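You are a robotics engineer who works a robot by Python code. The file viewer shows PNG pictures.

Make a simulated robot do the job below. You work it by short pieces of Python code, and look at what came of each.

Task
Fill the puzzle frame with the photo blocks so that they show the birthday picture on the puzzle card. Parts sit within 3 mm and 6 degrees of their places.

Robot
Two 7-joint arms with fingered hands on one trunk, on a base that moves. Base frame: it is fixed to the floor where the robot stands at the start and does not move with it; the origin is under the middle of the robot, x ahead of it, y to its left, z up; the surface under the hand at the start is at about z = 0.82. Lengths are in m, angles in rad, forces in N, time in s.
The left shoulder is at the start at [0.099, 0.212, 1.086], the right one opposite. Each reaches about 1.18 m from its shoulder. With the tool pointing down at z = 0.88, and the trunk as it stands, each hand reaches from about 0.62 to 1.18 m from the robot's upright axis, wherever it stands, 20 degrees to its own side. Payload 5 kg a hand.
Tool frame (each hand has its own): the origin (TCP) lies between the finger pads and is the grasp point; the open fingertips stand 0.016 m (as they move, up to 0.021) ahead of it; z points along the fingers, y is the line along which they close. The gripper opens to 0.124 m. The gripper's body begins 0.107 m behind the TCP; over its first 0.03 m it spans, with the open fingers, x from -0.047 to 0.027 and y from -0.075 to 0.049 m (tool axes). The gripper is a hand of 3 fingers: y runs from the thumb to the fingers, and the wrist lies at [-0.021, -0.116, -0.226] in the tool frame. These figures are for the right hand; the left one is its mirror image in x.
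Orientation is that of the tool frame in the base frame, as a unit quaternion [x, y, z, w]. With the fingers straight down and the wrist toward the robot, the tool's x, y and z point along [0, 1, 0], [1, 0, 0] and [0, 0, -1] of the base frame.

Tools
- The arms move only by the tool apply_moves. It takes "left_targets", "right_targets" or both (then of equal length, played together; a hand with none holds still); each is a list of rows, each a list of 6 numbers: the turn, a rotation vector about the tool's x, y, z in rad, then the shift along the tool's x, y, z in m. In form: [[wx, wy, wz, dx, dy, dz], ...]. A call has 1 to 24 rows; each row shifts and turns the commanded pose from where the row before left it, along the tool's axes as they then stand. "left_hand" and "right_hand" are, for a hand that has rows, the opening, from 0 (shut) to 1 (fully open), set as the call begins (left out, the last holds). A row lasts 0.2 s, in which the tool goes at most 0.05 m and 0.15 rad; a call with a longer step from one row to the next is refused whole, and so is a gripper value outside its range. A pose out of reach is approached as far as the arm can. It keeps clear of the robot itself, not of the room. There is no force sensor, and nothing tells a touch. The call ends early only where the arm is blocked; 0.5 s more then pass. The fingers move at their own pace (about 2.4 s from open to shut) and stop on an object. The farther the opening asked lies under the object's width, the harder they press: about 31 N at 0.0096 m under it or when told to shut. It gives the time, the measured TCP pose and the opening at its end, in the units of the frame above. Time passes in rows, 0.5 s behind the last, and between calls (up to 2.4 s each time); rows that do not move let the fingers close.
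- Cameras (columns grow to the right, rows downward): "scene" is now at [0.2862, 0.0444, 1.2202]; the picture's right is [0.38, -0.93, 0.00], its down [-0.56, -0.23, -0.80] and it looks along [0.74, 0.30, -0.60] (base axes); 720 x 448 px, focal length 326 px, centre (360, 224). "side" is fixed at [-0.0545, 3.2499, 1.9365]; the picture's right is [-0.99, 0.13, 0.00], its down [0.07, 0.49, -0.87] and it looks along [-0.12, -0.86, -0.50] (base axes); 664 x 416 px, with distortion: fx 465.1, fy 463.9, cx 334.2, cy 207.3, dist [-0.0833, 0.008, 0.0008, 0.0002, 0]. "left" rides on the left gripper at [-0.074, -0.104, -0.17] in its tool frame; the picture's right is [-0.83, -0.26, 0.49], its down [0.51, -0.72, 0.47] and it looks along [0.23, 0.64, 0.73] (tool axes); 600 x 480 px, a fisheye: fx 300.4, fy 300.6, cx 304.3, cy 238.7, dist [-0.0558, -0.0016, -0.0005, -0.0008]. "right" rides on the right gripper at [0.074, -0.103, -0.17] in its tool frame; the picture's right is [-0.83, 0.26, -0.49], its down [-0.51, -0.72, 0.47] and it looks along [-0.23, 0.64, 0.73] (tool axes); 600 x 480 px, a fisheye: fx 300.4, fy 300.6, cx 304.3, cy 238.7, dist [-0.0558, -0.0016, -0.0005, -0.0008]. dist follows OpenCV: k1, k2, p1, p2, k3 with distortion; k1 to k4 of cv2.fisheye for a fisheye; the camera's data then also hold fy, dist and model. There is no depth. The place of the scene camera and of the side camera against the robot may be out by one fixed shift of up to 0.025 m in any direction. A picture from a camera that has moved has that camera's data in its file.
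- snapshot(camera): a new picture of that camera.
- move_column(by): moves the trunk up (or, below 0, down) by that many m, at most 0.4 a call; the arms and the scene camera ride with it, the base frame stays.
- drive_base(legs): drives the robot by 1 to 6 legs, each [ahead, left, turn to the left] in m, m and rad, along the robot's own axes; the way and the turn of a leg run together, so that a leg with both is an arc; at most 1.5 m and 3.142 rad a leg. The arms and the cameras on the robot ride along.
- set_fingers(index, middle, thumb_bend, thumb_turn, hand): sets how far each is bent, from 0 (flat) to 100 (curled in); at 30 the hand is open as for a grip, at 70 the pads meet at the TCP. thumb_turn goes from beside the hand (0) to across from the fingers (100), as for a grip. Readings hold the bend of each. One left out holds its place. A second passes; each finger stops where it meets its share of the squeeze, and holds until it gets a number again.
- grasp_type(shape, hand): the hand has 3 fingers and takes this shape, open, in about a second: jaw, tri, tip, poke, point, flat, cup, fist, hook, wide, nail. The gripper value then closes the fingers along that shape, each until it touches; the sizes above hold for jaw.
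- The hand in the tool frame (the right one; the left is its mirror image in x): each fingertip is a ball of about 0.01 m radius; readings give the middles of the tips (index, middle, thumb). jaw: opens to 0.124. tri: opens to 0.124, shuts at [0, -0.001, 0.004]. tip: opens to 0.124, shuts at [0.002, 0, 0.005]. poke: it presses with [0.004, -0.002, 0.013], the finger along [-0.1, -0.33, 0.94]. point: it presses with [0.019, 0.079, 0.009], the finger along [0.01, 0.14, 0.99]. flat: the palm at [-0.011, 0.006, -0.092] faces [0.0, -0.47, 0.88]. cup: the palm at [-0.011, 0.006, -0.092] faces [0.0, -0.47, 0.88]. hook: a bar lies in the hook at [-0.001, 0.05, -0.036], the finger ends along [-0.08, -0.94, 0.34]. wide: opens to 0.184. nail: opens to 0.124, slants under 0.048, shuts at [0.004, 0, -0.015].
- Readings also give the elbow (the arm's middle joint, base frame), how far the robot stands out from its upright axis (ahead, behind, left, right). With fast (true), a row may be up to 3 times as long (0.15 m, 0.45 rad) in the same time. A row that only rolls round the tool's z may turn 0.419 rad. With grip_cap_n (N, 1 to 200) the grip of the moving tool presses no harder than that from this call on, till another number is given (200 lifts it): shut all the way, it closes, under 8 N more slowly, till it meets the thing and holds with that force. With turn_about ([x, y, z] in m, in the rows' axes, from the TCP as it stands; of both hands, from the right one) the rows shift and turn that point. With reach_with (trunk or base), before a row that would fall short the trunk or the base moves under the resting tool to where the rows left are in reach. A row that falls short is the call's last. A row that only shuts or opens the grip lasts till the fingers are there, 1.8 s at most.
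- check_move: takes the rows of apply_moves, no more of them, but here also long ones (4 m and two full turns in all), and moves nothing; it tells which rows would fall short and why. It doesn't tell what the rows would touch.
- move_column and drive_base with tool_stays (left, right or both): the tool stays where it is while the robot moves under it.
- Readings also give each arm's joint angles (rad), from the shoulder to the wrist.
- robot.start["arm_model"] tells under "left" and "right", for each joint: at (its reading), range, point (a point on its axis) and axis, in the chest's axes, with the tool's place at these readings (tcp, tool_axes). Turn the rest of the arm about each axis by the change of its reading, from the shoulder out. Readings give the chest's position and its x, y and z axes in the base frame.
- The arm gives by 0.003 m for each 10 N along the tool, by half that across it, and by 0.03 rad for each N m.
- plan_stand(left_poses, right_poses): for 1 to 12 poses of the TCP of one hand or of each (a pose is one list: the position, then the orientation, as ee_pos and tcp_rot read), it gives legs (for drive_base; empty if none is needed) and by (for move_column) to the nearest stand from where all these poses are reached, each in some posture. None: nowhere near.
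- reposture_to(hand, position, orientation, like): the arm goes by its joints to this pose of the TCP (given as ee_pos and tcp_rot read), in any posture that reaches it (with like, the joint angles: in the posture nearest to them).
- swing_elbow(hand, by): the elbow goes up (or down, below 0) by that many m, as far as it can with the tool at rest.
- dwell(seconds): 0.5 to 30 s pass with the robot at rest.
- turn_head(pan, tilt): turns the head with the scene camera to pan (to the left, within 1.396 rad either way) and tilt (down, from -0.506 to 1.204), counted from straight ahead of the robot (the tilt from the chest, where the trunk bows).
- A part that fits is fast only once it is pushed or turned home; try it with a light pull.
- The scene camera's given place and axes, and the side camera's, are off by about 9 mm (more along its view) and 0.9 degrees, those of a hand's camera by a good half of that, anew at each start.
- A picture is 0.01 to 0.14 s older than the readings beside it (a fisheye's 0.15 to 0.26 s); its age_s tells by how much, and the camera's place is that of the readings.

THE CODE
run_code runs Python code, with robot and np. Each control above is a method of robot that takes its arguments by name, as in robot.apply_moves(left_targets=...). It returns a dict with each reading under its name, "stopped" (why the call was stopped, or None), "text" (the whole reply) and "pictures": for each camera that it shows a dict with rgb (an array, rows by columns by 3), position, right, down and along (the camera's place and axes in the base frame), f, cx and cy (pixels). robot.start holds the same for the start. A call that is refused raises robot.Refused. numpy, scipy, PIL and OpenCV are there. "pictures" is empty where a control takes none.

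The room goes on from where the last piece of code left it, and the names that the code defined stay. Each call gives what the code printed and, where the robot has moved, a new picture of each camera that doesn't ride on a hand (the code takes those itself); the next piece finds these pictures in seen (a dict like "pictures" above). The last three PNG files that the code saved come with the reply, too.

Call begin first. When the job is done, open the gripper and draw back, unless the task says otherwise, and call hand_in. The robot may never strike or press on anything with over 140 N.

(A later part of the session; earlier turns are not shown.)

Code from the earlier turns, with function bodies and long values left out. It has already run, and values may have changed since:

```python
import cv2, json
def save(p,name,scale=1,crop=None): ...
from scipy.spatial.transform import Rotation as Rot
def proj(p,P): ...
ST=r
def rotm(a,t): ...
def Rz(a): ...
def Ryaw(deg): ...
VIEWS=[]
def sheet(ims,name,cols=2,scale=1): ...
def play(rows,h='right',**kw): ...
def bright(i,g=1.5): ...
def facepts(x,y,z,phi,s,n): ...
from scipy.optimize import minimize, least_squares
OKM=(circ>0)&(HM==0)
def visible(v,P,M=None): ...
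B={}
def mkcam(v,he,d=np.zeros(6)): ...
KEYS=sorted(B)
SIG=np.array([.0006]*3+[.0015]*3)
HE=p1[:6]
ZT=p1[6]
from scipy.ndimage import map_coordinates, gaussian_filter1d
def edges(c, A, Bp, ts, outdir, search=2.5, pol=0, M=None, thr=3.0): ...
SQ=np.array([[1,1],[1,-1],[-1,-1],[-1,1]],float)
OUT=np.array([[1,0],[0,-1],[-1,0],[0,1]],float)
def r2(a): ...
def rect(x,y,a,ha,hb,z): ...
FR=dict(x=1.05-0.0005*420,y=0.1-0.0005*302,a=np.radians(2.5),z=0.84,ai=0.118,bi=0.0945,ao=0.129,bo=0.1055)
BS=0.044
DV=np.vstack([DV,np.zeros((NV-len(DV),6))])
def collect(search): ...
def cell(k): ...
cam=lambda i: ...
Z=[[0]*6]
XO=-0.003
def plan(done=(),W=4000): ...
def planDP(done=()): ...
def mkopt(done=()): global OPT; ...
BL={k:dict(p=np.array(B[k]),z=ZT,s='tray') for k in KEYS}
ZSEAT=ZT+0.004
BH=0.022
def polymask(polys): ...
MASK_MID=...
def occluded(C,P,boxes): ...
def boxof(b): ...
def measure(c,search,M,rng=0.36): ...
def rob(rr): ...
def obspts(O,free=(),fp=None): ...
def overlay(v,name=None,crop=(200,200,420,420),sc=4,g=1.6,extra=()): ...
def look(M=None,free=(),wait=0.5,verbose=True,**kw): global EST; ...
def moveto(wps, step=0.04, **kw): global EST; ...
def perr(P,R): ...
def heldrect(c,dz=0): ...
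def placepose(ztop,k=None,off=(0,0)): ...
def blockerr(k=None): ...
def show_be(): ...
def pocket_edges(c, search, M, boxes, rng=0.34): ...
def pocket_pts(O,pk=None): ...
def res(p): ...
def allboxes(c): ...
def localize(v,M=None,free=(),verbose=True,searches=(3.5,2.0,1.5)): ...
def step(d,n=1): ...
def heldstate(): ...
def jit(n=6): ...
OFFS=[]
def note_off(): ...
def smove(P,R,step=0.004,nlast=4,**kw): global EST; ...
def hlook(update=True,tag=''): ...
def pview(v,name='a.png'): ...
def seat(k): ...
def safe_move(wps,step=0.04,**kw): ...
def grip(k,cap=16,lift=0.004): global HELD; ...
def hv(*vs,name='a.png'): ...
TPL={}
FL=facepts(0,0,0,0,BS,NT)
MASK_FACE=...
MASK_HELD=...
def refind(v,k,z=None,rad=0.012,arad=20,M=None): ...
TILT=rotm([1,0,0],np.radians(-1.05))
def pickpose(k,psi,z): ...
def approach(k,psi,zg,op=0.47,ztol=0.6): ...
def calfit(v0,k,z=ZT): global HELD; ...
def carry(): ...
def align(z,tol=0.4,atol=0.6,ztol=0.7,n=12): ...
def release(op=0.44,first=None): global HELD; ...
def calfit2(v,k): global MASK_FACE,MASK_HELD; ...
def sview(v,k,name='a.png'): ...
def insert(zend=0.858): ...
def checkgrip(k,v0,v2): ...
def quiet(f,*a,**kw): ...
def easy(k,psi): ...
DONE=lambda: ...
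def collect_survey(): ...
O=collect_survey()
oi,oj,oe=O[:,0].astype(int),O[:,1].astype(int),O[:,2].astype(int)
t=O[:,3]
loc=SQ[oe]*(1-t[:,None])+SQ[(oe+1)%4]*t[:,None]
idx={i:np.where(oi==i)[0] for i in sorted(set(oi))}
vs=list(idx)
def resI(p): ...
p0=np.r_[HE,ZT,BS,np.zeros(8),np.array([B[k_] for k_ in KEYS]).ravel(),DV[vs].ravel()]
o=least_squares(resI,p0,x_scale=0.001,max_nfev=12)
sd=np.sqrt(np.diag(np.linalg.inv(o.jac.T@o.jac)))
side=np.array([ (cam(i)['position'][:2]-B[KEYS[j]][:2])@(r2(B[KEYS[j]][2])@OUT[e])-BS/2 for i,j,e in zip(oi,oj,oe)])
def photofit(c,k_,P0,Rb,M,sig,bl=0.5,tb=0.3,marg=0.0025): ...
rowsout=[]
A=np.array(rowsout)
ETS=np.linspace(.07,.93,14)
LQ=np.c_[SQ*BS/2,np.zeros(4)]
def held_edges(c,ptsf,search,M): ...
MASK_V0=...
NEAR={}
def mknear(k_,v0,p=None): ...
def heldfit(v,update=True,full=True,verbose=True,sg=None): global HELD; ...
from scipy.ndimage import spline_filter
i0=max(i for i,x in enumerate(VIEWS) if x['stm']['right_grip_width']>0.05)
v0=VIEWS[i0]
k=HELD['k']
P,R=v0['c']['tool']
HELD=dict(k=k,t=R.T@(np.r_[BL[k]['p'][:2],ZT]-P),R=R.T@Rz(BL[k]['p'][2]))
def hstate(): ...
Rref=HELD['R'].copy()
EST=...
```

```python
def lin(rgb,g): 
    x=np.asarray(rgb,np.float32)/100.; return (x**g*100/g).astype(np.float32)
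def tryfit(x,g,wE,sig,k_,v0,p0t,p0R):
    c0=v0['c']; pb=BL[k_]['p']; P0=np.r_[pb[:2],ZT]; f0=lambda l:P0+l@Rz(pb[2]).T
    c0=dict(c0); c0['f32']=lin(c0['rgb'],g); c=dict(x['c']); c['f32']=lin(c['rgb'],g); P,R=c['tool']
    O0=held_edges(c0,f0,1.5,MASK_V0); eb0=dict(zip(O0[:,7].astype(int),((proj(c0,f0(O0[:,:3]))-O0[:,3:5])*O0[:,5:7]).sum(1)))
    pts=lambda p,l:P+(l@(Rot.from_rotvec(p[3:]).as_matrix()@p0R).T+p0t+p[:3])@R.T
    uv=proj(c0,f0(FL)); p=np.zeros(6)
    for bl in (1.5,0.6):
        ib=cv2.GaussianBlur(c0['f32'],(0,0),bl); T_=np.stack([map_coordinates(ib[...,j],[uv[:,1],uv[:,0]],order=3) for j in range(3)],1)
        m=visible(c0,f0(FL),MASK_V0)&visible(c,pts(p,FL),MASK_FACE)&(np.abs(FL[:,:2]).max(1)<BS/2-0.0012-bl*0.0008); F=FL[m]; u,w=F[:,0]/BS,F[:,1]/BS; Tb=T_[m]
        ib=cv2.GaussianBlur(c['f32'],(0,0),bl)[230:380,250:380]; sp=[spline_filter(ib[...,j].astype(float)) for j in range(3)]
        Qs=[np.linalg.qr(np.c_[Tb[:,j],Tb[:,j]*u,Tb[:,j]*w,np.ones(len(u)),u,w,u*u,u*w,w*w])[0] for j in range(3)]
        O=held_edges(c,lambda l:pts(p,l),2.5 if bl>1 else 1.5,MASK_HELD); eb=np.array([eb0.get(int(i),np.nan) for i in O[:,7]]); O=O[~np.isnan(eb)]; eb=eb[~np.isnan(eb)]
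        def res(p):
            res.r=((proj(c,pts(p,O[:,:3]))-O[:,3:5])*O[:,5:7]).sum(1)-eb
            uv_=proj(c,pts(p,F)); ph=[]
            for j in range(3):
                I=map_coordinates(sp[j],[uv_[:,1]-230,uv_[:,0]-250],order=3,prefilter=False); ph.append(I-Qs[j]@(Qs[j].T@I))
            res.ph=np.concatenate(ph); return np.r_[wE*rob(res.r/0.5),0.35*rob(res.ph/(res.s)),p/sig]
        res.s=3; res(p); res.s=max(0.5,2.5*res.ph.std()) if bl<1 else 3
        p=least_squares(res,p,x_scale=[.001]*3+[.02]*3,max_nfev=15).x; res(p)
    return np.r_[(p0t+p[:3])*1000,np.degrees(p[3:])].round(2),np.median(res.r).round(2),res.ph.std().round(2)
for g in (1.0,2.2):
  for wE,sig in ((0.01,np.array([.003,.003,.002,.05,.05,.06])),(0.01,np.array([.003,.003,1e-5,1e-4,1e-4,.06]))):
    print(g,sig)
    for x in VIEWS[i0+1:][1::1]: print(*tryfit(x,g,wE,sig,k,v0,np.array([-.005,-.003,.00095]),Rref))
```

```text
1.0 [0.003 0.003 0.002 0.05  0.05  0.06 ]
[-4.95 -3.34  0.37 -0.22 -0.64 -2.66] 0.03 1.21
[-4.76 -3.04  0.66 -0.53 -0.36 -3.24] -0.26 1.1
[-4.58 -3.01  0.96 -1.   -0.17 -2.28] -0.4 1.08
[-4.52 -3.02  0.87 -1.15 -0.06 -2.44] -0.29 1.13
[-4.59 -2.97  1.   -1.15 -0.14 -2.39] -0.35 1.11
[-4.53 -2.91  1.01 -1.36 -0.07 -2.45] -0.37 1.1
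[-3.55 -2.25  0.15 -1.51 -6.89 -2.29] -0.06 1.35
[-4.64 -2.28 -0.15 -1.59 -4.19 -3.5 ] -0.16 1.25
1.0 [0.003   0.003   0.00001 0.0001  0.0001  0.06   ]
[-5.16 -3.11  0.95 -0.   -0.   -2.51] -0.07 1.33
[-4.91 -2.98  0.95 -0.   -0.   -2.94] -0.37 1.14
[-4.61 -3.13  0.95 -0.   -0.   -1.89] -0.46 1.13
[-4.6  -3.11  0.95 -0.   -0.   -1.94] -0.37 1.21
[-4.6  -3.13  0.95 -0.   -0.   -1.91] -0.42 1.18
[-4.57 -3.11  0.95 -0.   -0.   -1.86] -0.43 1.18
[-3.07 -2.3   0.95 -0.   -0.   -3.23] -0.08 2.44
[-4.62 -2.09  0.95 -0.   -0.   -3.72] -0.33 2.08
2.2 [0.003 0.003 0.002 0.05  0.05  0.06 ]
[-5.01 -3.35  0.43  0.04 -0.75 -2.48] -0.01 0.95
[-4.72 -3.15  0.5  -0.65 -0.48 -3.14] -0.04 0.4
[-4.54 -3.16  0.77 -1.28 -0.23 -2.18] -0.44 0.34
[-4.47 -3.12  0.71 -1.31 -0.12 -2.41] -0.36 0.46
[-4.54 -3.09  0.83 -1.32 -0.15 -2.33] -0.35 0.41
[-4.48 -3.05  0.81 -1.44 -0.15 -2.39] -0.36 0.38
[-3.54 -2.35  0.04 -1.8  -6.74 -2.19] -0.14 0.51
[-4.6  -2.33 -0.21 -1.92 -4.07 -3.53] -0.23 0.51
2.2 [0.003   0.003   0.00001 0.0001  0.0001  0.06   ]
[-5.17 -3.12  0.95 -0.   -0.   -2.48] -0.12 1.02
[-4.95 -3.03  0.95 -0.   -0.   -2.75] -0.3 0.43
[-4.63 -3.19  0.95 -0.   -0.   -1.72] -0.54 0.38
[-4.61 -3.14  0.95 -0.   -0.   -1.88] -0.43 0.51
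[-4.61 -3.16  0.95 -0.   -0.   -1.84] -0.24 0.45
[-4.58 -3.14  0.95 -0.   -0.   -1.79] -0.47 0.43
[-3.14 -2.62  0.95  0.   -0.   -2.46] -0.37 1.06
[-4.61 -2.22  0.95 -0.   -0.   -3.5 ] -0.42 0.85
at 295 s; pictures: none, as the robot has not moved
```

```python
def heldfit(v,update=True,full=False,verbose=True,sg=None):
    global HELD
    c=dict(v['c']) if 'c' in v else mkcam(v,HE); P,R=c['tool']; t0,Rh0=HELD['t'].copy(),HELD['R'].copy(); p=np.zeros(6); N=NEAR[HELD['k']]
    HELD.setdefault('z0',t0[2]); HELD.setdefault('R0',Rh0.copy())
    sig=np.array([.003,.003,.002,.08,.08,.06]) if full else np.array([.003,.003,.0003,.012,.012,.06])
    off=np.zeros(6); off[2]=t0[2]-HELD['z0']; off[3:5]=Rot.from_matrix(Rh0@HELD['R0'].T).as_rotvec()[:2]
    def pts(p,l): return P+(l@(Rot.from_rotvec(p[3:]).as_matrix()@Rh0).T+t0+p[:3])@R.T
    img=c['rgb'].astype(np.float32)
    for search,bl in ((3.5,1.8),(1.8,0.8),(1.5,0.6)):
        O=held_edges(c,lambda l:pts(p,l),search,MASK_HELD); eb=np.array([N['eb'].get(int(i),np.nan) for i in O[:,7]]); O=O[~np.isnan(eb)]; eb=eb[~np.isnan(eb)]
        m=N['m']&visible(c,pts(p,FL),MASK_FACE)&(np.abs(FL[:,:2]).max(1)<BS/2-0.0012-bl*0.0008); F=FL[m]; u,w=F[:,0]/BS,F[:,1]/BS
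        Tb=N['T'][bl][m]; ib=cv2.GaussianBlur(img,(0,0),bl)[230:380,250:380]; sp=[spline_filter(ib[...,j].astype(float)) for j in range(3)]
        Qs=[np.linalg.qr(np.c_[Tb[:,j],Tb[:,j]*u,Tb[:,j]*w,np.ones(len(u)),u,w,u*u,u*w,w*w])[0] for j in range(3)]
        def res(p):
            res.r=((proj(c,pts(p,O[:,:3]))-O[:,3:5])*O[:,5:7]).sum(1)-eb if len(O) else np.zeros(1)
            uv=proj(c,pts(p,F)); ph=[]
            for j in range(3):
                I=map_coordinates(sp[j],[uv[:,1]-230,uv[:,0]-250],order=3,prefilter=False); ph.append(I-Qs[j]@(Qs[j].T@I))
            res.ph=np.concatenate(ph)
            return np.r_[(0.3 if search<3 else 0.6)*rob(res.r/(0.6 if search<3 else 1)),0.35*rob(res.ph/3),(p+off)/sig]
        o=least_squares(res,p,x_scale=[.001]*3+[.02]*3,max_nfev=15); p=o.x; res(p)
    v['sd']=np.sqrt(np.diag(np.linalg.inv(o.jac.T@o.jac)))
    v['hp']=(t0+p[:3],Rot.from_rotvec(p[3:]).as_matrix()@Rh0)
    if update: HELD['t'],HELD['R']=v['hp']
    if verbose: print('  held n',len(O),'med %.2f'%np.median(np.abs(res.r)),'photo %.1f'%res.ph.std(),'shift',(p[:3]*1000).round(2),np.degrees(p[3:]).round(2),'sd',(v['sd']*[1e3,1e3,1e3,57,57,57]).round(2))
    v['ph']=res.ph.std()
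    return p,np.median(np.abs(res.r))
def blockerr(k=None):
    # error of the block's BOTTOM centre (mm, frame axes), height of its top centre, and its turn
    k=k or HELD['k']; P,R=EST; Rb=R@HELD['R']; c=P+R@HELD['t']; b=c-Rb[:,2]*BH; e=r2(-FR['a'])@(b[:2]-cell(k)); a=np.degrees(Rot.from_matrix(Rz(-FR['a'])@Rb).as_rotvec())
    return np.r_[e*1000,c[2]*1000],a
def bottomz():
    P,R=EST; return (P+((LQ-[0,0,BH])@HELD['R'].T+HELD['t'])@R.T)[:,2]*1000
def hlook(update=True,tag='',full=False,pr=True):
    v=look(verbose=False); p,m=heldfit(v,update,full,verbose=False); e,a=blockerr()
    if pr: print(tag,e.round(2),a.round(1),'| hand',(p[:3]*1000).round(2),np.degrees(p[3:]).round(1),'e%.2f p%.1f'%(m,v['ph']))
    v['hs']=p; return v,e,a
def align(z,tol=0.5,atol=0.7,ztol=0.6,n=12):
    for i in range(n):
        smove(*placepose(z),nlast=6); v,e,a=hlook(tag=' align'); note_off()
        if np.abs(e[:2]).max()<tol and abs(a[2])<atol and abs(e[2]-z*1000)<ztol: return v,True
        tol+=0.02; ztol+=0.02
    return v,False
def insert(zend=0.858):
    for z in (0.872,0.869): smove(*placepose(z)); v,e,a=hlook(pr=False); note_off()
    v,ok=align(0.8667)
    Pt,Rt=placepose(0.8615); smove(Pt,Rt,step=0.006,nlast=6)
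    for attempt in range(4):
        v,e,a=hlook(True,' in',True); bz=bottomz()
        if bz.max()<842.2: break
        print('  caught, corners',bz.round(1)); up=(SQ*(bz-bz.mean())[:,None]).sum(0)
        d=-up/max(np.linalg.norm(up),1e-9)*0.0008 if np.linalg.norm(up)>2 else -e[:2]/np.linalg.norm(e[:2])*0.0008
        Pt=Pt+np.r_[r2(FR['a'])@d,-0.0008]; smove(Pt,Rt,nlast=6)
    else: raise RuntimeError('did not enter')
    Pt=np.r_[Pt[:2],Pt[2]+(zend-0.8615)+0.0008*attempt]
    smove(Pt,Rt,step=0.002,nlast=6); v,e,a=hlook(True,' deep',True); bz=bottomz()
    if bz.max()>841.5: print(bz); raise RuntimeError('jam')
    return v
HELD=dict(k=k,t=np.array([-4.64,-2.28,-0.15])/1000,R=Rot.from_rotvec(np.radians([-1.59,-4.19,-3.5])).as_matrix()@Rref)
v,e,a=hlook(full=True); heldfit(v,False,True); HELD['z0']=HELD['t'][2]; HELD['R0']=HELD['R'].copy()
OFFS.clear(); note_off()
v=insert(0.860); pview(v)
```

```text
loc n 188 95 med 0.13 D [-0.3  1.3  0.5  0.4  0.7  3.7] {(2, 1): 0.56}
 [  0.59   1.84 869.57] [ 1.9 -4.6  2.6] | hand [ 0.07 -0.05 -0.16] [-0.1 -0.3 -0.1] e0.21 p1.3
  held n 15 med 0.21 photo 1.3 shift [ 0.01 -0.01 -0.02] [-0.    0.01 -0.01] sd [0.62 0.85 1.4  1.27 1.08 0.73]
  loc n 192 93 med 0.12 D [-0.   1.3  0.2  0.1  1.   5.3] {(2, 1): 0.51}
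 align [ -0.01   0.27 867.27] [ 0.4 -0.5  0. ] | hand [ 0.33  0.01 -0.06] [-0.4 -0.4 -0.1] e0.17 p1.5
  loc n 190 95 med 0.13 D [-1.2  1.3  0.2 -0.1  0.7  3.8] {(2, 1): 0.51}
 in [  2.69   1.01 863.53] [ 1.6 -8.3 -0.8] | hand [ 0.35  0.08 -0.55] [-2.  -8.1  0.9] e0.15 p1.4
  caught, corners [845.6 844.3 838.  839.2]
  loc n 191 94 med 0.12 D [-0.4  1.6  0.4  0.1  1.3  3.3] {(2, 1): 0.47}
 in [  3.31   0.45 862.93] [  1.3 -10.    0.2] | hand [-0.08 -0.07  0.01] [ 0.4 -1.6 -0.8] e0.16 p1.3
  caught, corners [845.6 844.6 837.  838. ]
  loc n 190 95 med 0.14 D [-1.6  1.7 -0.2 -0.3  1.6  3.6] {(2, 1): 0.5}
 in [  3.1    0.68 862.18] [  1.6 -11.1  -0.1] | hand [ 0.04 -0.06  0.  ] [-0.3 -1.   0.1] e0.22 p1.5
  caught, corners [845.4 844.2 835.8 837. ]
  loc n 189 91 med 0.14 D [-0.4  1.1  0.4 -0.1  0.7  4.6] {(2, 1): 0.51}
 in [  2.82   0.59 861.02] [  1.3 -12.4   0.1] | hand [ 0.13  0.   -0.18] [ 0.2 -1.3 -0.1] e0.27 p1.4
  caught, corners [844.7 843.7 834.4 835.3]
Traceback (most recent call last):
  File "code46", line 63, in <module>
    v=insert(0.860); pview(v)
  File "code46", line 55, in insert
    else: raise RuntimeError('did not enter')
          ^^^^^^^^^^^^^^^^^^^^^^^^^^^^^^^^^^^
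RuntimeError: did not enter
at 304 s; pictures: scene, side
```

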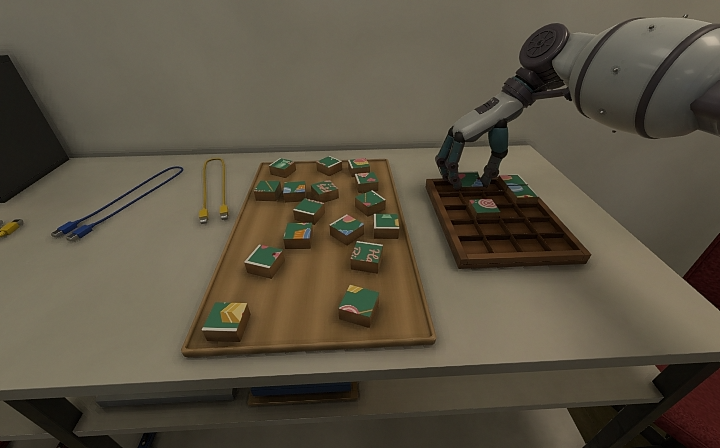

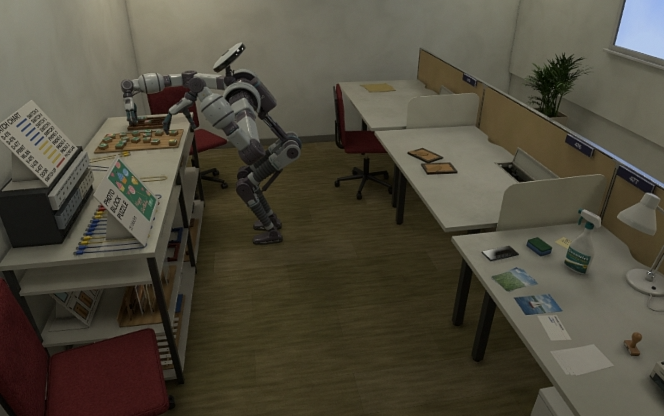

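```python
v=VIEWS[-1]; pview(v,'a.png')
save(bright(seen['scene']['rgb'],1.8),'b.png',8,(430,140,550,230))
print(ST['right_fingertips'],ST['right_grip_width'],HELD['t'],[ (x['D']*1000).round(1) for x in VIEWS[-3:]])
print(ST['right_joint angles'])
```

```text
[[0.0083, 0.0244, 0.0051], [-0.0159, 0.027, 0.0044], [0.0001, -0.0334, 0.0025]] 0.0369 [-0.00351113 -0.00249868 -0.00107777] [array([-0.4,  1.6,  0.4,  0.1,  1.3,  3.3]), array([-1.6,  1.7, -0.2, -0.3,  1.6,  3.6]), array([-0.4,  1.1,  0.4, -0.1,  0.7,  4.6])]
[2.192, 0.648, -1.571, 1.009, 2.192, -1.417, -1.23]
at 304 s; pictures: a.png, b.png
```

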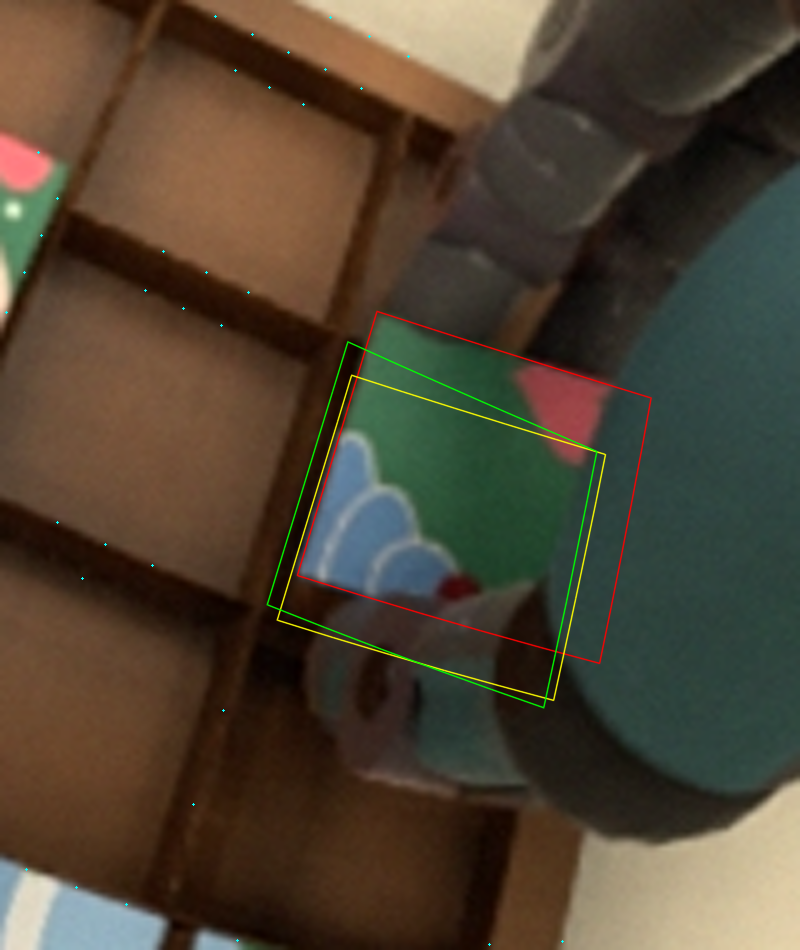

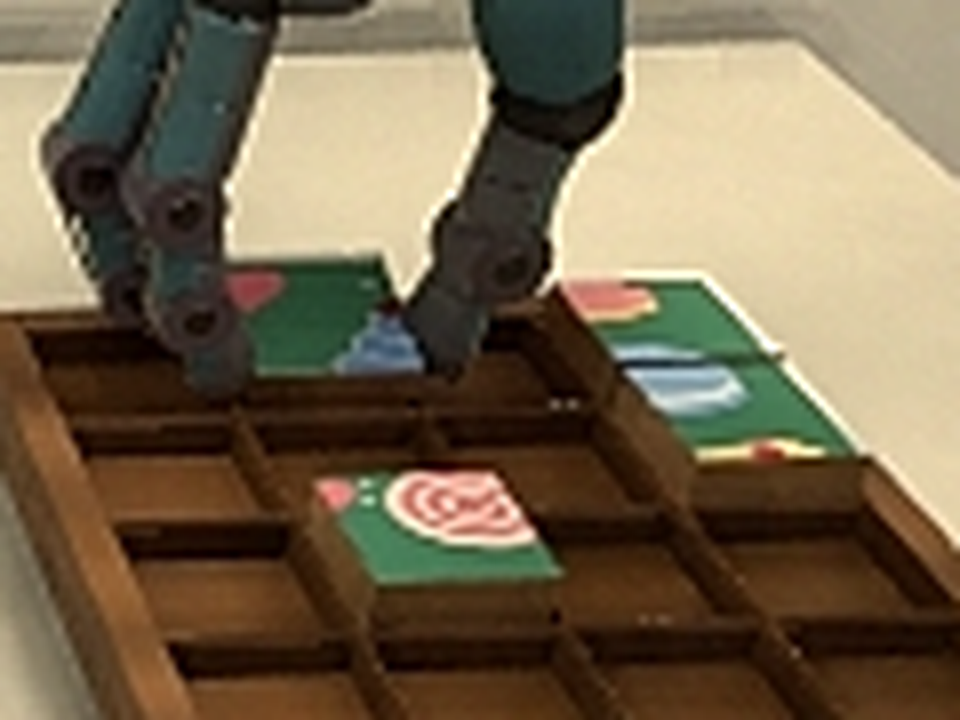

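```python
def corners():
    P,R=EST; W=P+((LQ-[0,0,BH])@HELD['R'].T+HELD['t'])@R.T
    return np.c_[(W[:,:2]-cell(HELD['k']))@r2(FR['a']),W[:,2]]*1000
def fstep(d,**kw):
    P,R=EST; return moveto([(P+np.r_[r2(FR['a'])@d[:2],d[2]]/1000,R)],**kw)
fstep([0,0,2.5],step=0.002); v,e,a=hlook(True,'up',True); print(corners().round(1))
fstep([-2.5,-0.3,0],step=0.0015); v,e,a=hlook(True,'back',True); print(corners().round(1),v['D']*1000)
pview(v)
```

```text
loc n 190 89 med 0.11 D [-0.3  1.  -0.2  0.8  1.1  4.1] {(2, 1): 0.46}
up [  2.41   0.83 860.79] [  1.3 -12.7   0.3] | hand [-0.06  0.14  0.  ] [-0.1 -0.4 -0.2] e0.31 p1.5
[[ 23.5  22.7 844.6]
 [ 23.9 -21.  843.7]
 [-18.7 -21.  834. ]
 [-19.   22.6 835. ]]
  loc n 190 93 med 0.13 D [ 0.   1.5  0.7 -0.2  0.2  4.4] {(2, 1): 0.47}
back [  0.16   0.69 860.55] [  1.5 -11.4   1.2] | hand [-0.38  0.38  0.23] [ 0.1  1.2 -0.9] e0.35 p1.2
[[ 21.1  22.9 843.9]
 [ 22.  -20.7 842.8]
 [-20.7 -21.5 834.1]
 [-21.7  22.1 835.2]] [ 0.04541891  1.53842025  0.72490866 -0.18895566  0.24523417  4.38074135]
at 306 s; pictures: scene, side, a.png
```

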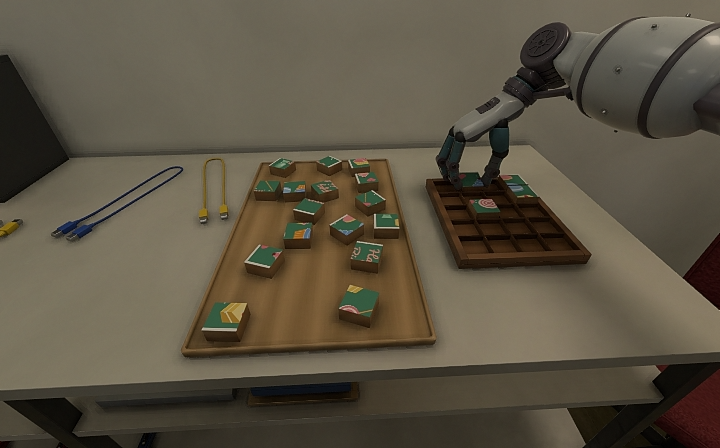

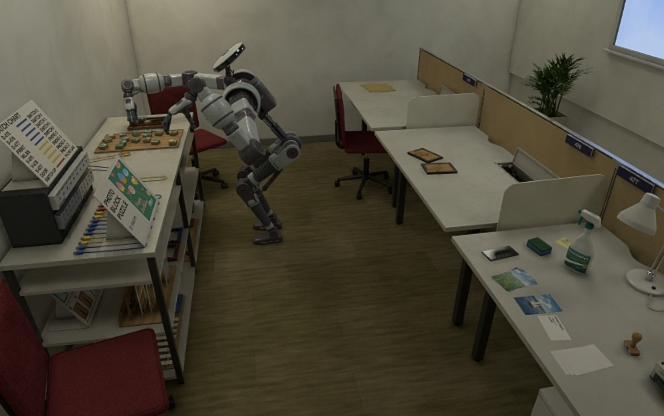

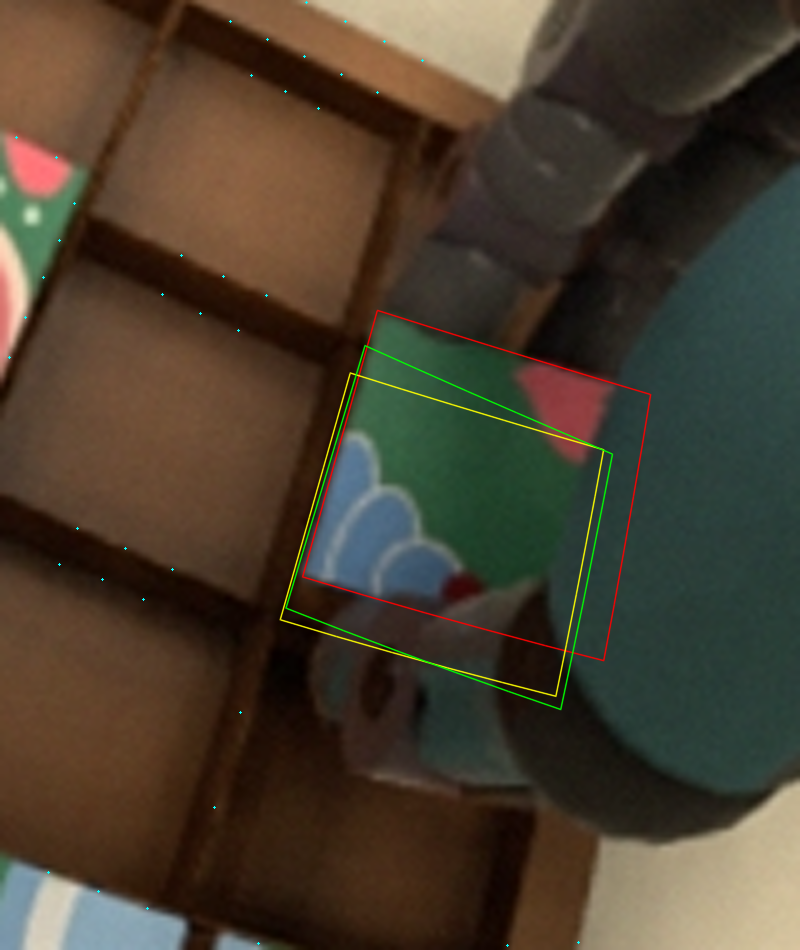

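```python
def seatfit(v,k_):
    c=v['c']; p=BL[k_]['p']; q,s=photofit(c,k_,np.r_[p[:2],ZSEAT],Rz(p[2]),MASK_MID,np.array([.003,.003,.004,.1,.1,.05]))
    return np.r_[q[2]*1000,np.degrees(q[3:5])].round(1),round(s,1)
def release(op=0.44):
    global HELD
    k_=HELD['k']; r=play(Z,right_hand=op); r=play(Z)
    BL[k_].update(s='placed',p=np.r_[cell(k_),FR['a']],z=ZSEAT); HELD=None
    P,R=EST; moveto([(P+[0,0,0.012],R,0.006),(np.r_[P[:2],0.892],R,0.012)])
    v=look(free=[k_],verbose=False); sf=seatfit(v,k_); print('seat',k_,seat(k_),'dz,tilt',sf); v['sf']=sf; return v
v=release(); sview(v,k)
```

```text
loc n 212 101 med 0.11 D [-0.1  1.6  0.3 -0.2  0.2  4.1] {(2, 1): 0.49}
seat (0, 1) [-2.58  2.08  7.75] dz,tilt (array([  5.4,   3.9, -12.8]), np.float64(1.5))
at 309 s; pictures: scene, side, a.png
```

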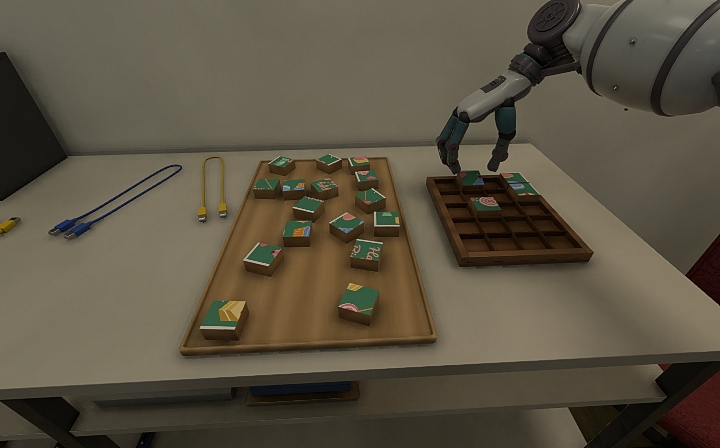

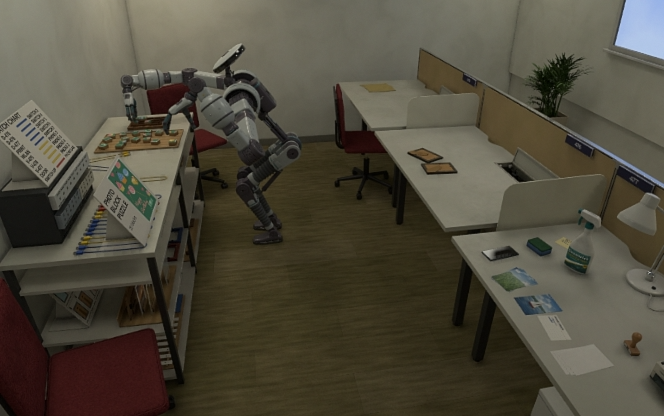

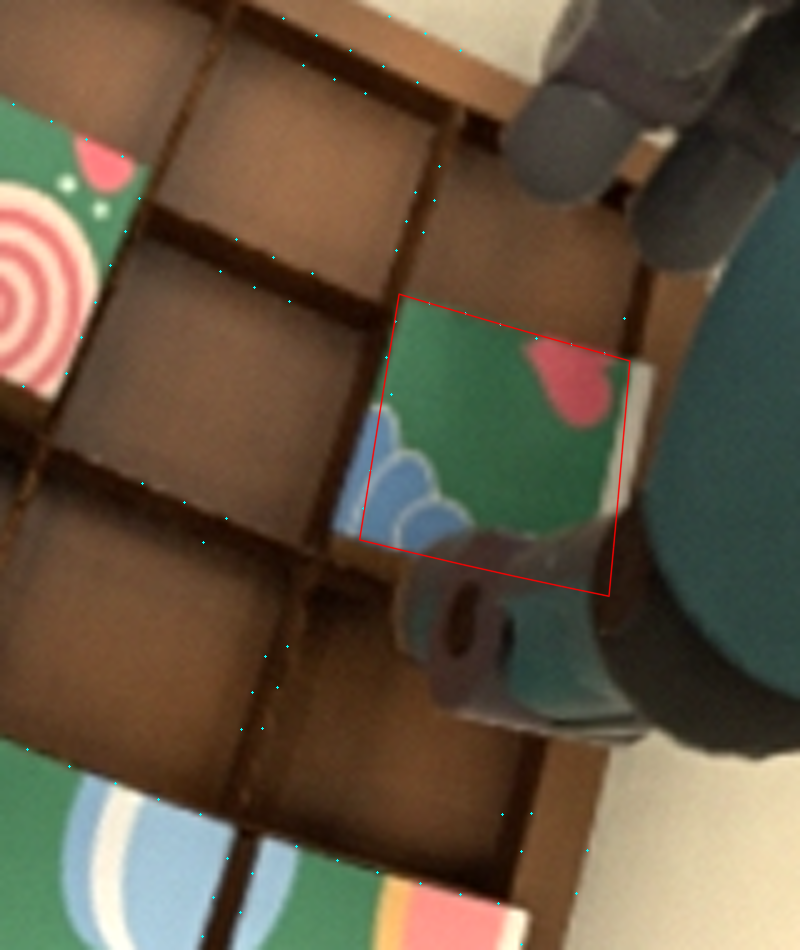

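```python
BL[k]['s']='stuck'
VS=[v]
ck=cell(k)
for P,y in [([ck[0]+0.0,ck[1]-0.02,0.895],0),([ck[0]-0.03,ck[1]-0.04,0.895],-90),([ck[0]-0.06,ck[1]-0.08,0.895],-60),([ck[0]+0.1,ck[1]-0.06,0.9],0)]:
    safe_move([(np.array(P),Ryaw(y))]); VS.append(look())
def jointfit(VS,k_,P0,Rb):
    Tm=TPL[k_]; data=[]; p=np.zeros(6); pts=lambda p,l:P0+p[:3]+l@(Rot.from_rotvec(p[3:]).as_matrix()@Rb).T
    for bl in (2.0,1.0,0.7):
        data=[]
        for x in VS:
            c=x['c']; m=visible(c,pts(p,FL),MASK_MID)&(np.abs(FL[:,:2]).max(1)<BS/2-0.0025)
            if m.sum()<300: continue
            F=FL[m]; u,w=F[:,0]/BS,F[:,1]/BS; Tb=cv2.GaussianBlur(Tm,(0,0),bl*0.4).reshape(-1,3)[m]
            data.append((c,F,cv2.GaussianBlur(c['rgb'].astype(np.float32),(0,0),bl),[np.linalg.qr(np.c_[Tb[:,j],Tb[:,j]*u,Tb[:,j]*w,np.ones(len(u)),u,w,u*u,u*w,w*w])[0] for j in range(3)]))
        def res(p):
            ph=[]
            for c,F,img,Qs in data:
                uv=proj(c,pts(p,F))
                for j in range(3):
                    I=map_coordinates(img[...,j],[uv[:,1],uv[:,0]],order=1,output=np.float64); ph.append(I-Qs[j]@(Qs[j].T@I))
            res.ph=np.concatenate(ph); return 0.25*rob(res.ph/4)
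        p=least_squares(res,p,x_scale=[.001]*3+[.02]*3,max_nfev=20).x; res(p)
    return P0+p[:3],Rot.from_rotvec(p[3:]).as_matrix()@Rb,res.ph.std(),len(data)
Rb0=Rz(FR['a'])@rotm([0,1,0],np.radians(-12.8))
Pb,Rb,s,n=jointfit(VS,k,np.r_[ck+[-0.0045,0],0.8605],Rb0)
def showcorners(Pb,Rb,k_):
    W=Pb+(LQ-[0,0,BH])@Rb.T; print(np.degrees(Rot.from_matrix(Rz(-FR['a'])@Rb).as_rotvec()).round(1)); print((np.c_[(W[:,:2]-cell(k_))@r2(FR['a']),W[:,2]]*1000).round(1))
print(s,n); showcorners(Pb,Rb,k)
ims=[]
for x in VS[1:]:
    u=proj(x['c'],Pb)[0].astype(int); cr=(u[0]-60,u[1]-55,u[0]+60,u[1]+65)
    x2=dict(x); x2['O']=[]
    ims.append(overlay(x2,None,cr,6,2.3,extra=[(Pb+LQ@Rb.T,(255,0,0))]))
sheet(ims,'a.png',2)
```

```text
loc n 208 38 med 0.22 D [ 0.1  1.2 -0.1 -0.8 -0.3 -0. ] 
  loc n 128 51 med 0.16 D [ 0.4  0.5 -0.1  0.2 -0.3  3.8] 
  loc n 164 70 med 0.12 D [ 0.2  0.8 -0.3  0.2 -0.   3.5] 
  loc n 126 13 med 0.31 D [ 0.5  1.4 -0.3 -0.8  0.8 -0. ] {(0, 3): 0.47, (3, 3): 0.47}
1.5115425062482282 5
[  0.4 -15.9   0.2]
[[ 22.   20.9 846.3]
 [ 22.2 -22.7 846. ]
 [-19.7 -22.8 834.1]
 [-19.9  20.8 834.3]]
at 322 s; pictures: scene, side, a.png
```

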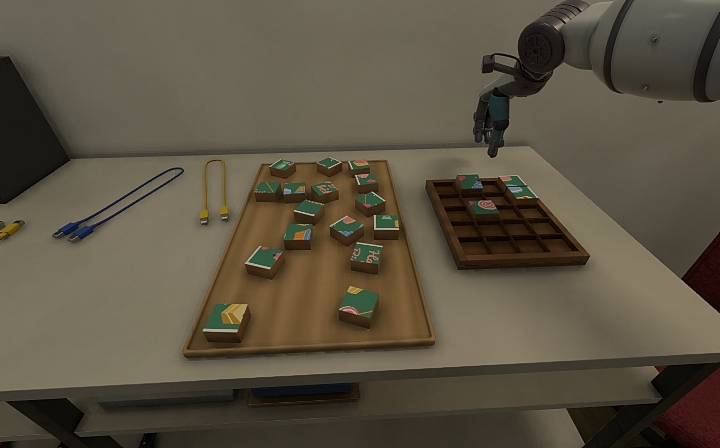

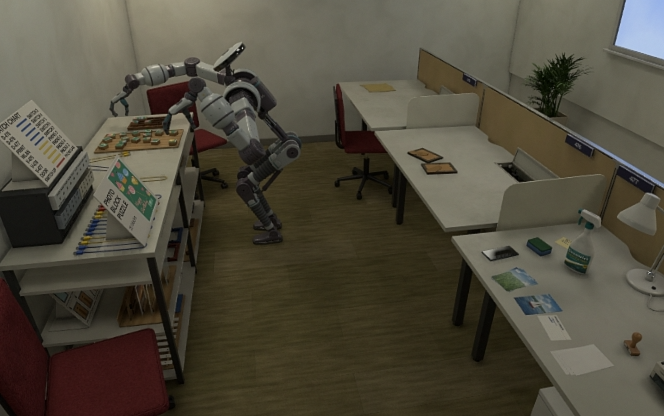

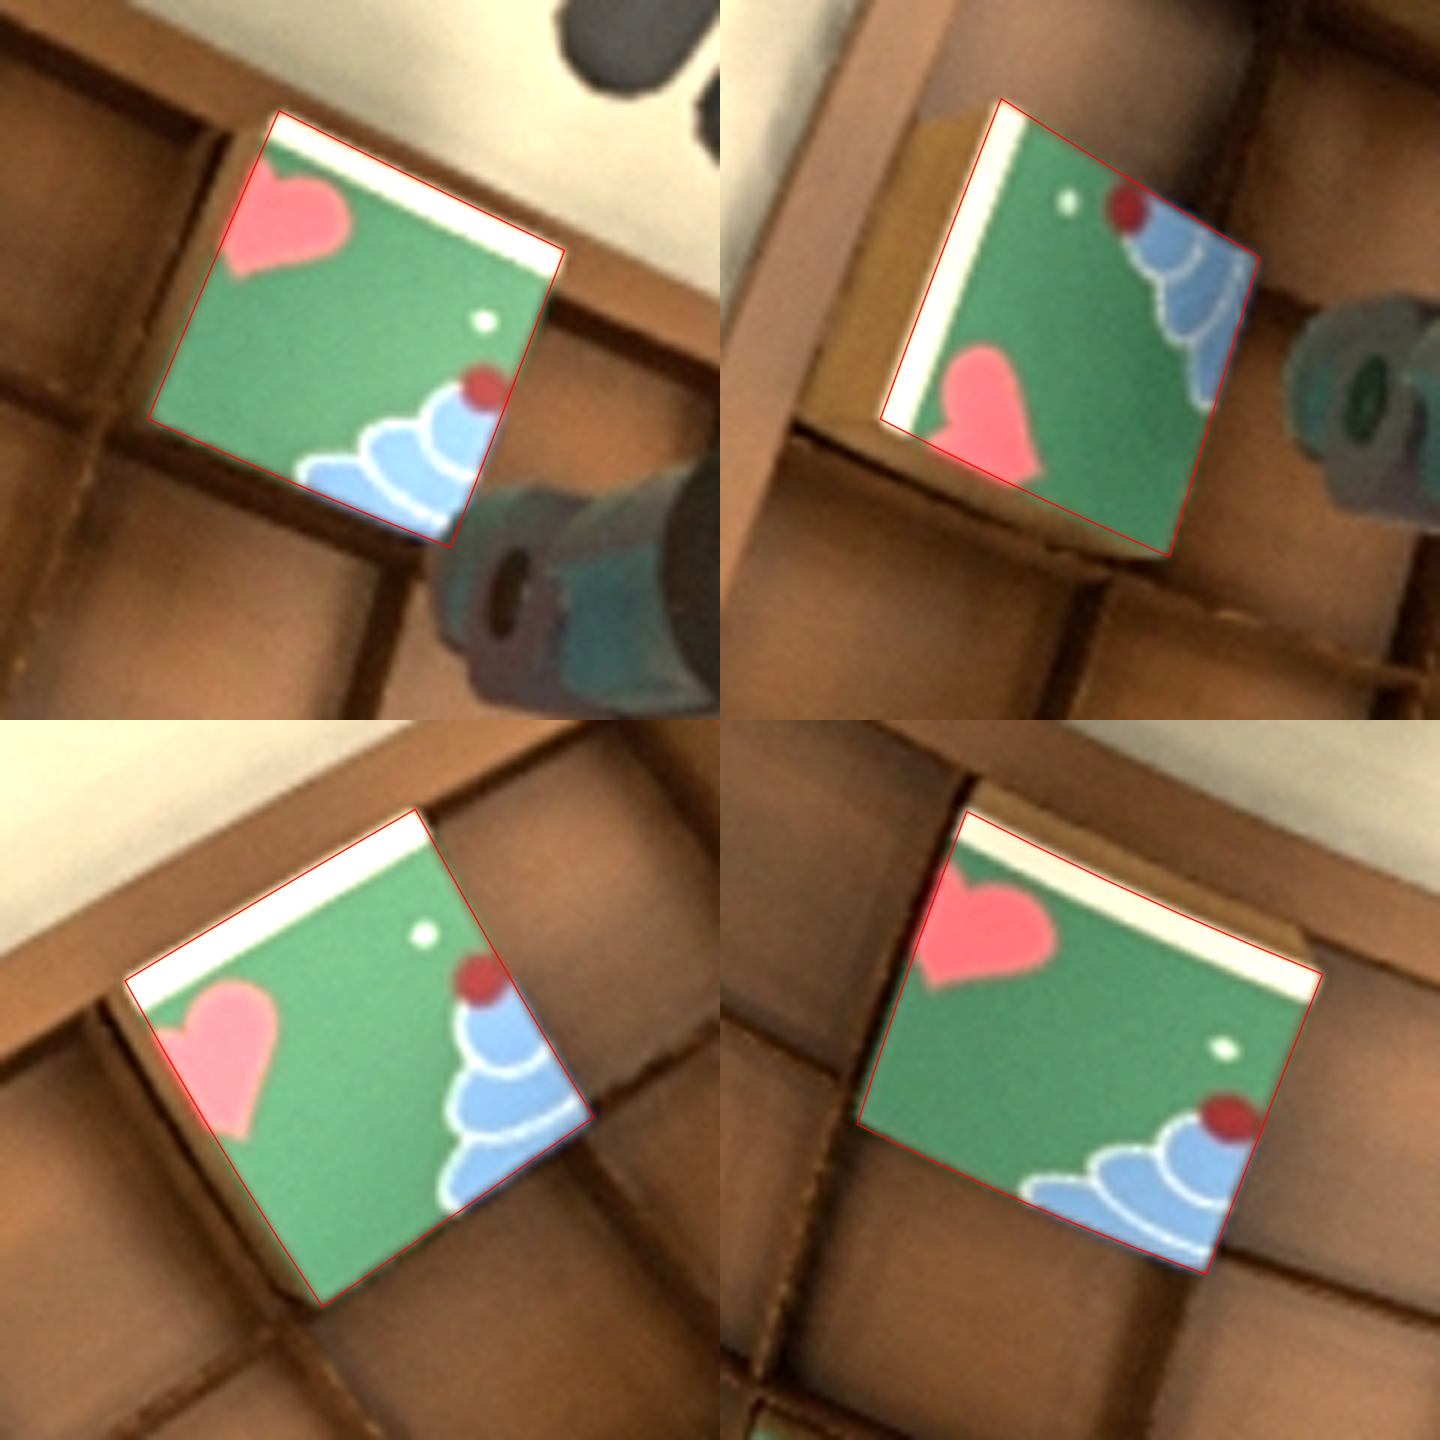

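```python
ims=[]
for x in VS[1:]:
    u=proj(x['c'],Pb)[0].astype(int); cr=(u[0]-55,u[1]-50,u[0]+50,u[1]+55)
    x2=dict(x); x2['O']=[]
    im=overlay(x2,None,cr,8,2.6)
    f=lambda P:((proj(x['c'],P)-cr[:2]+0.5)*8-0.5)
    for P,col in ((Pb+(LQ-[0,0,BH])@Rb.T,(255,255,0)),(rect(*ck,FR['a'],.0229,.0229,.8435),(0,255,255))):
        for q in f(P): cv2.drawMarker(im,tuple(np.round(q).astype(int)),col,cv2.MARKER_CROSS,9,1)
    ims.append(im)
sheet(ims,'a.png',2)
```

```text
at 322 s; pictures: a.png
```

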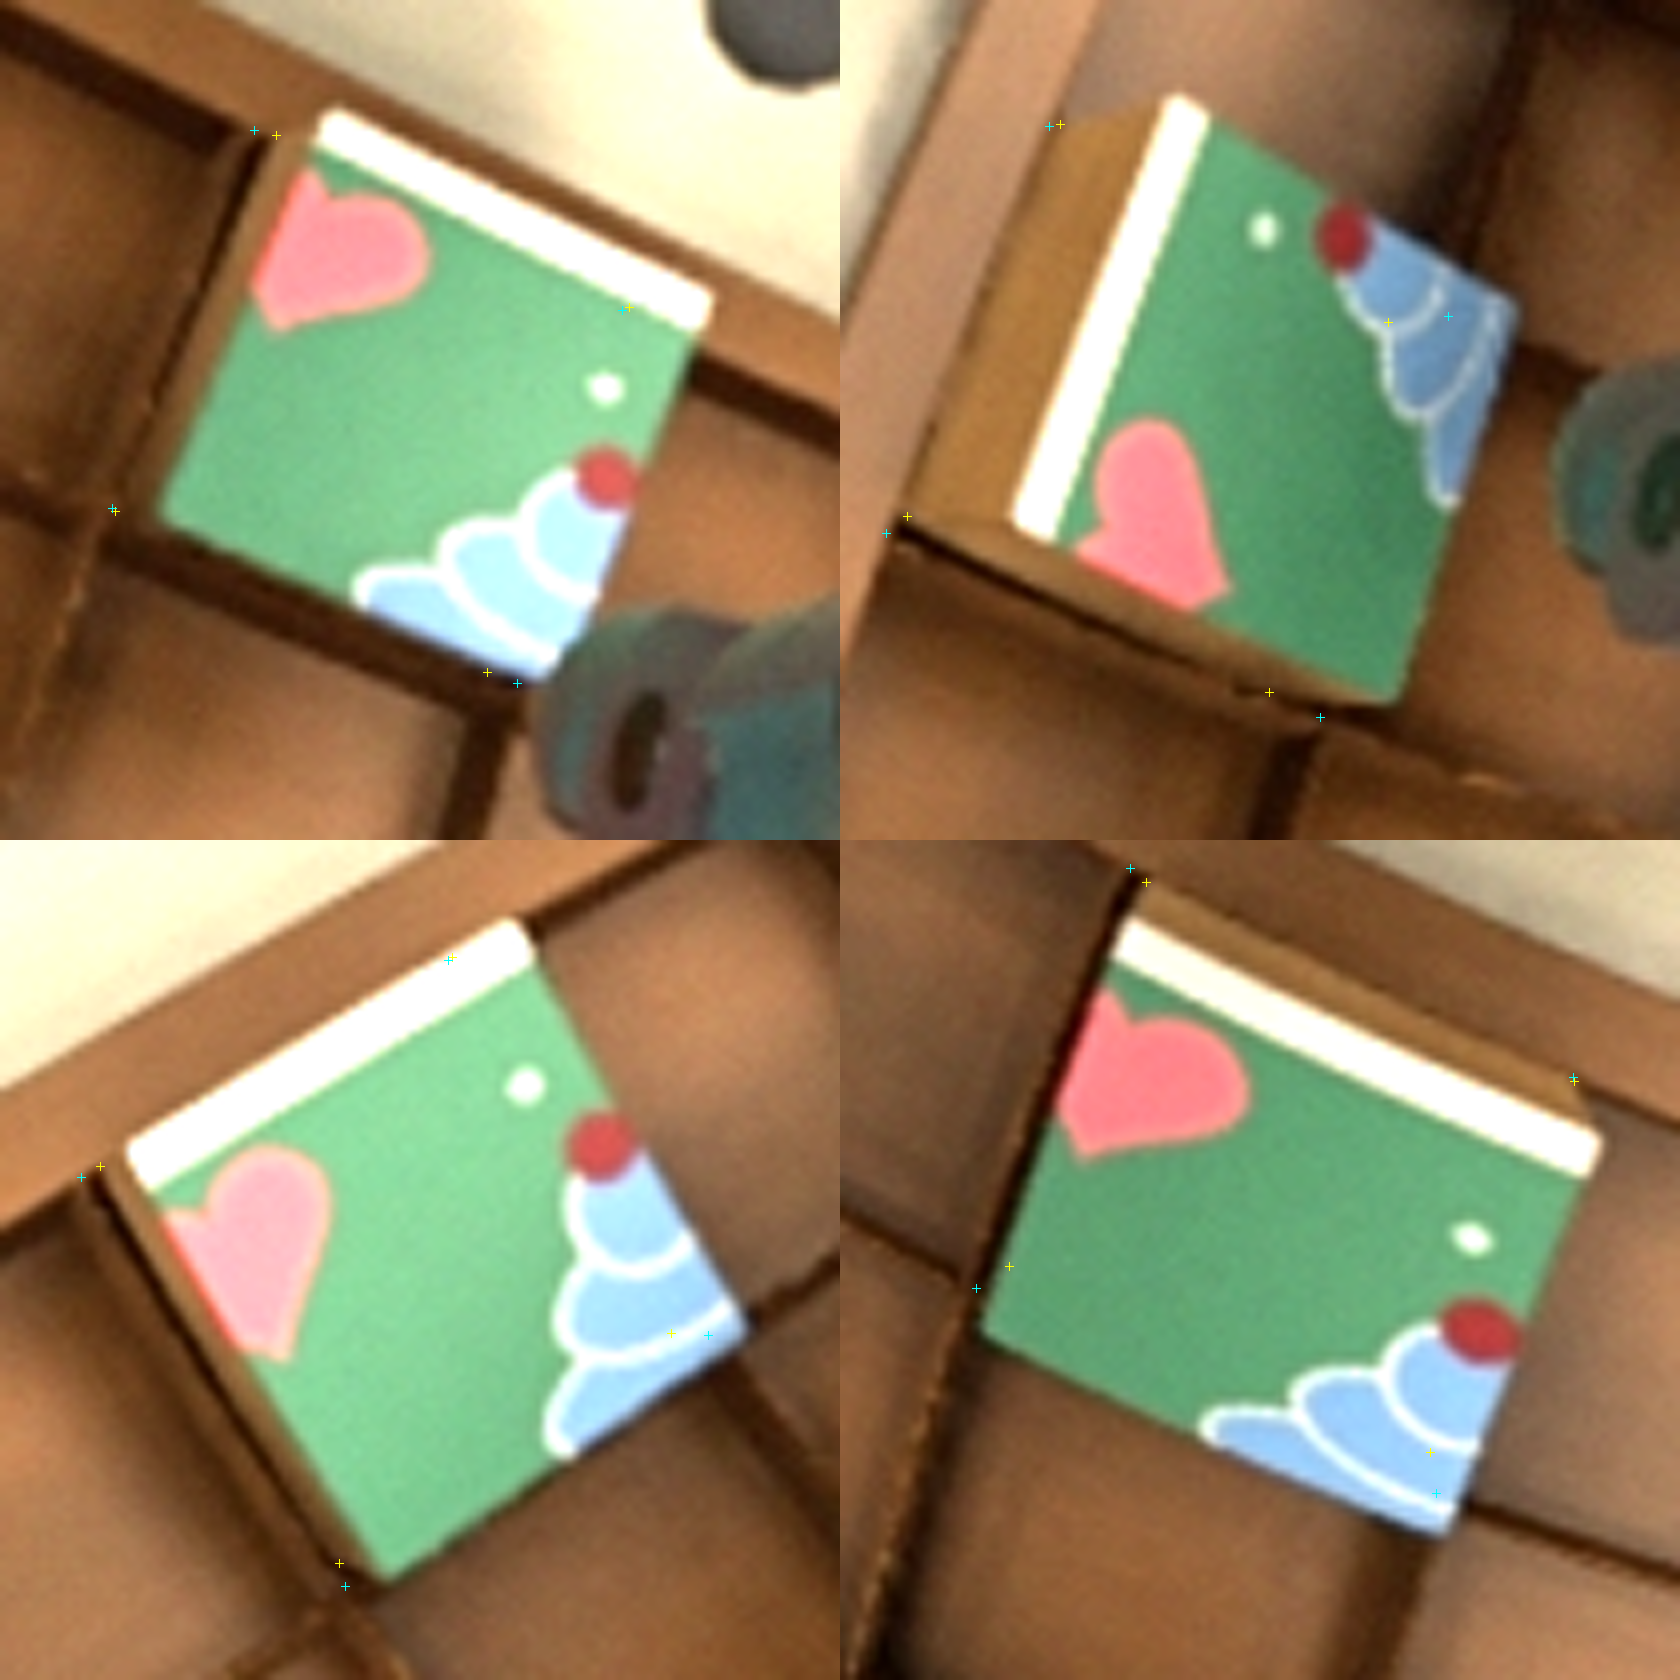

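```python
BH=0.024
def grippose(Pb,Rb,psi,t):
    R=Rb@Ryaw(psi); return Pb-R[:,0]*XO+Rb[:,2]*t,R@TILT
Pg,Rg=grippose(Pb,Rb,90,0.002)
safe_move([(np.r_[ck,0.91],Ryaw(45)),grippose(Pb,Rb,90,0.04),(*grippose(Pb,Rb,90,0.025),0.01)],right_hand=0.47)
v=look(); OFFS.clear(); note_off()
for t in (0.018,0.008,0.002):
    smove(*grippose(Pb,Rb,90,t)); v=look(verbose=False); note_off(); print(perr(*grippose(Pb,Rb,90,t)))
P,R=EST; HELD=dict(k=k,t=R.T@(Pb-P),R=R.T@Rb); heldfit(v,False,True)
pview(v)
```

```text
loc n 184 91 med 0.18 D [ 0.1  1.7  0.2  0.4 -0.4  3.6] {(2, 1): 0.46}
  loc n 181 85 med 0.18 D [ 0.4  1.9  0.3  0.2 -0.5  3.7] {(2, 1): 0.49}
(array([-0.6 ,  1.28,  1.  ]), array([0.09, 0.08, 0.2 ]))
  loc n 176 79 med 0.20 D [-0.6  2.5 -0.2  0.1 -0.3  3.5] {(2, 1): 0.57}
(array([0.3 , 0.27, 0.5 ]), array([0.11, 0.04, 0.2 ]))
  loc n 172 80 med 0.20 D [-0.1  1.6  0.6  0.   0.4  3.2] {(2, 1): 0.6}
(array([-0.47, -0.1 ,  0.46]), array([ 0.1 ,  0.02, -0.3 ]))
  held n 16 med 0.25 photo 0.9 shift [0.27 0.35 0.19] [-0.08  0.15 -0.1 ] sd [0.53 0.7  1.18 0.87 0.83 0.49]
at 330 s; pictures: scene, side, a.png
```

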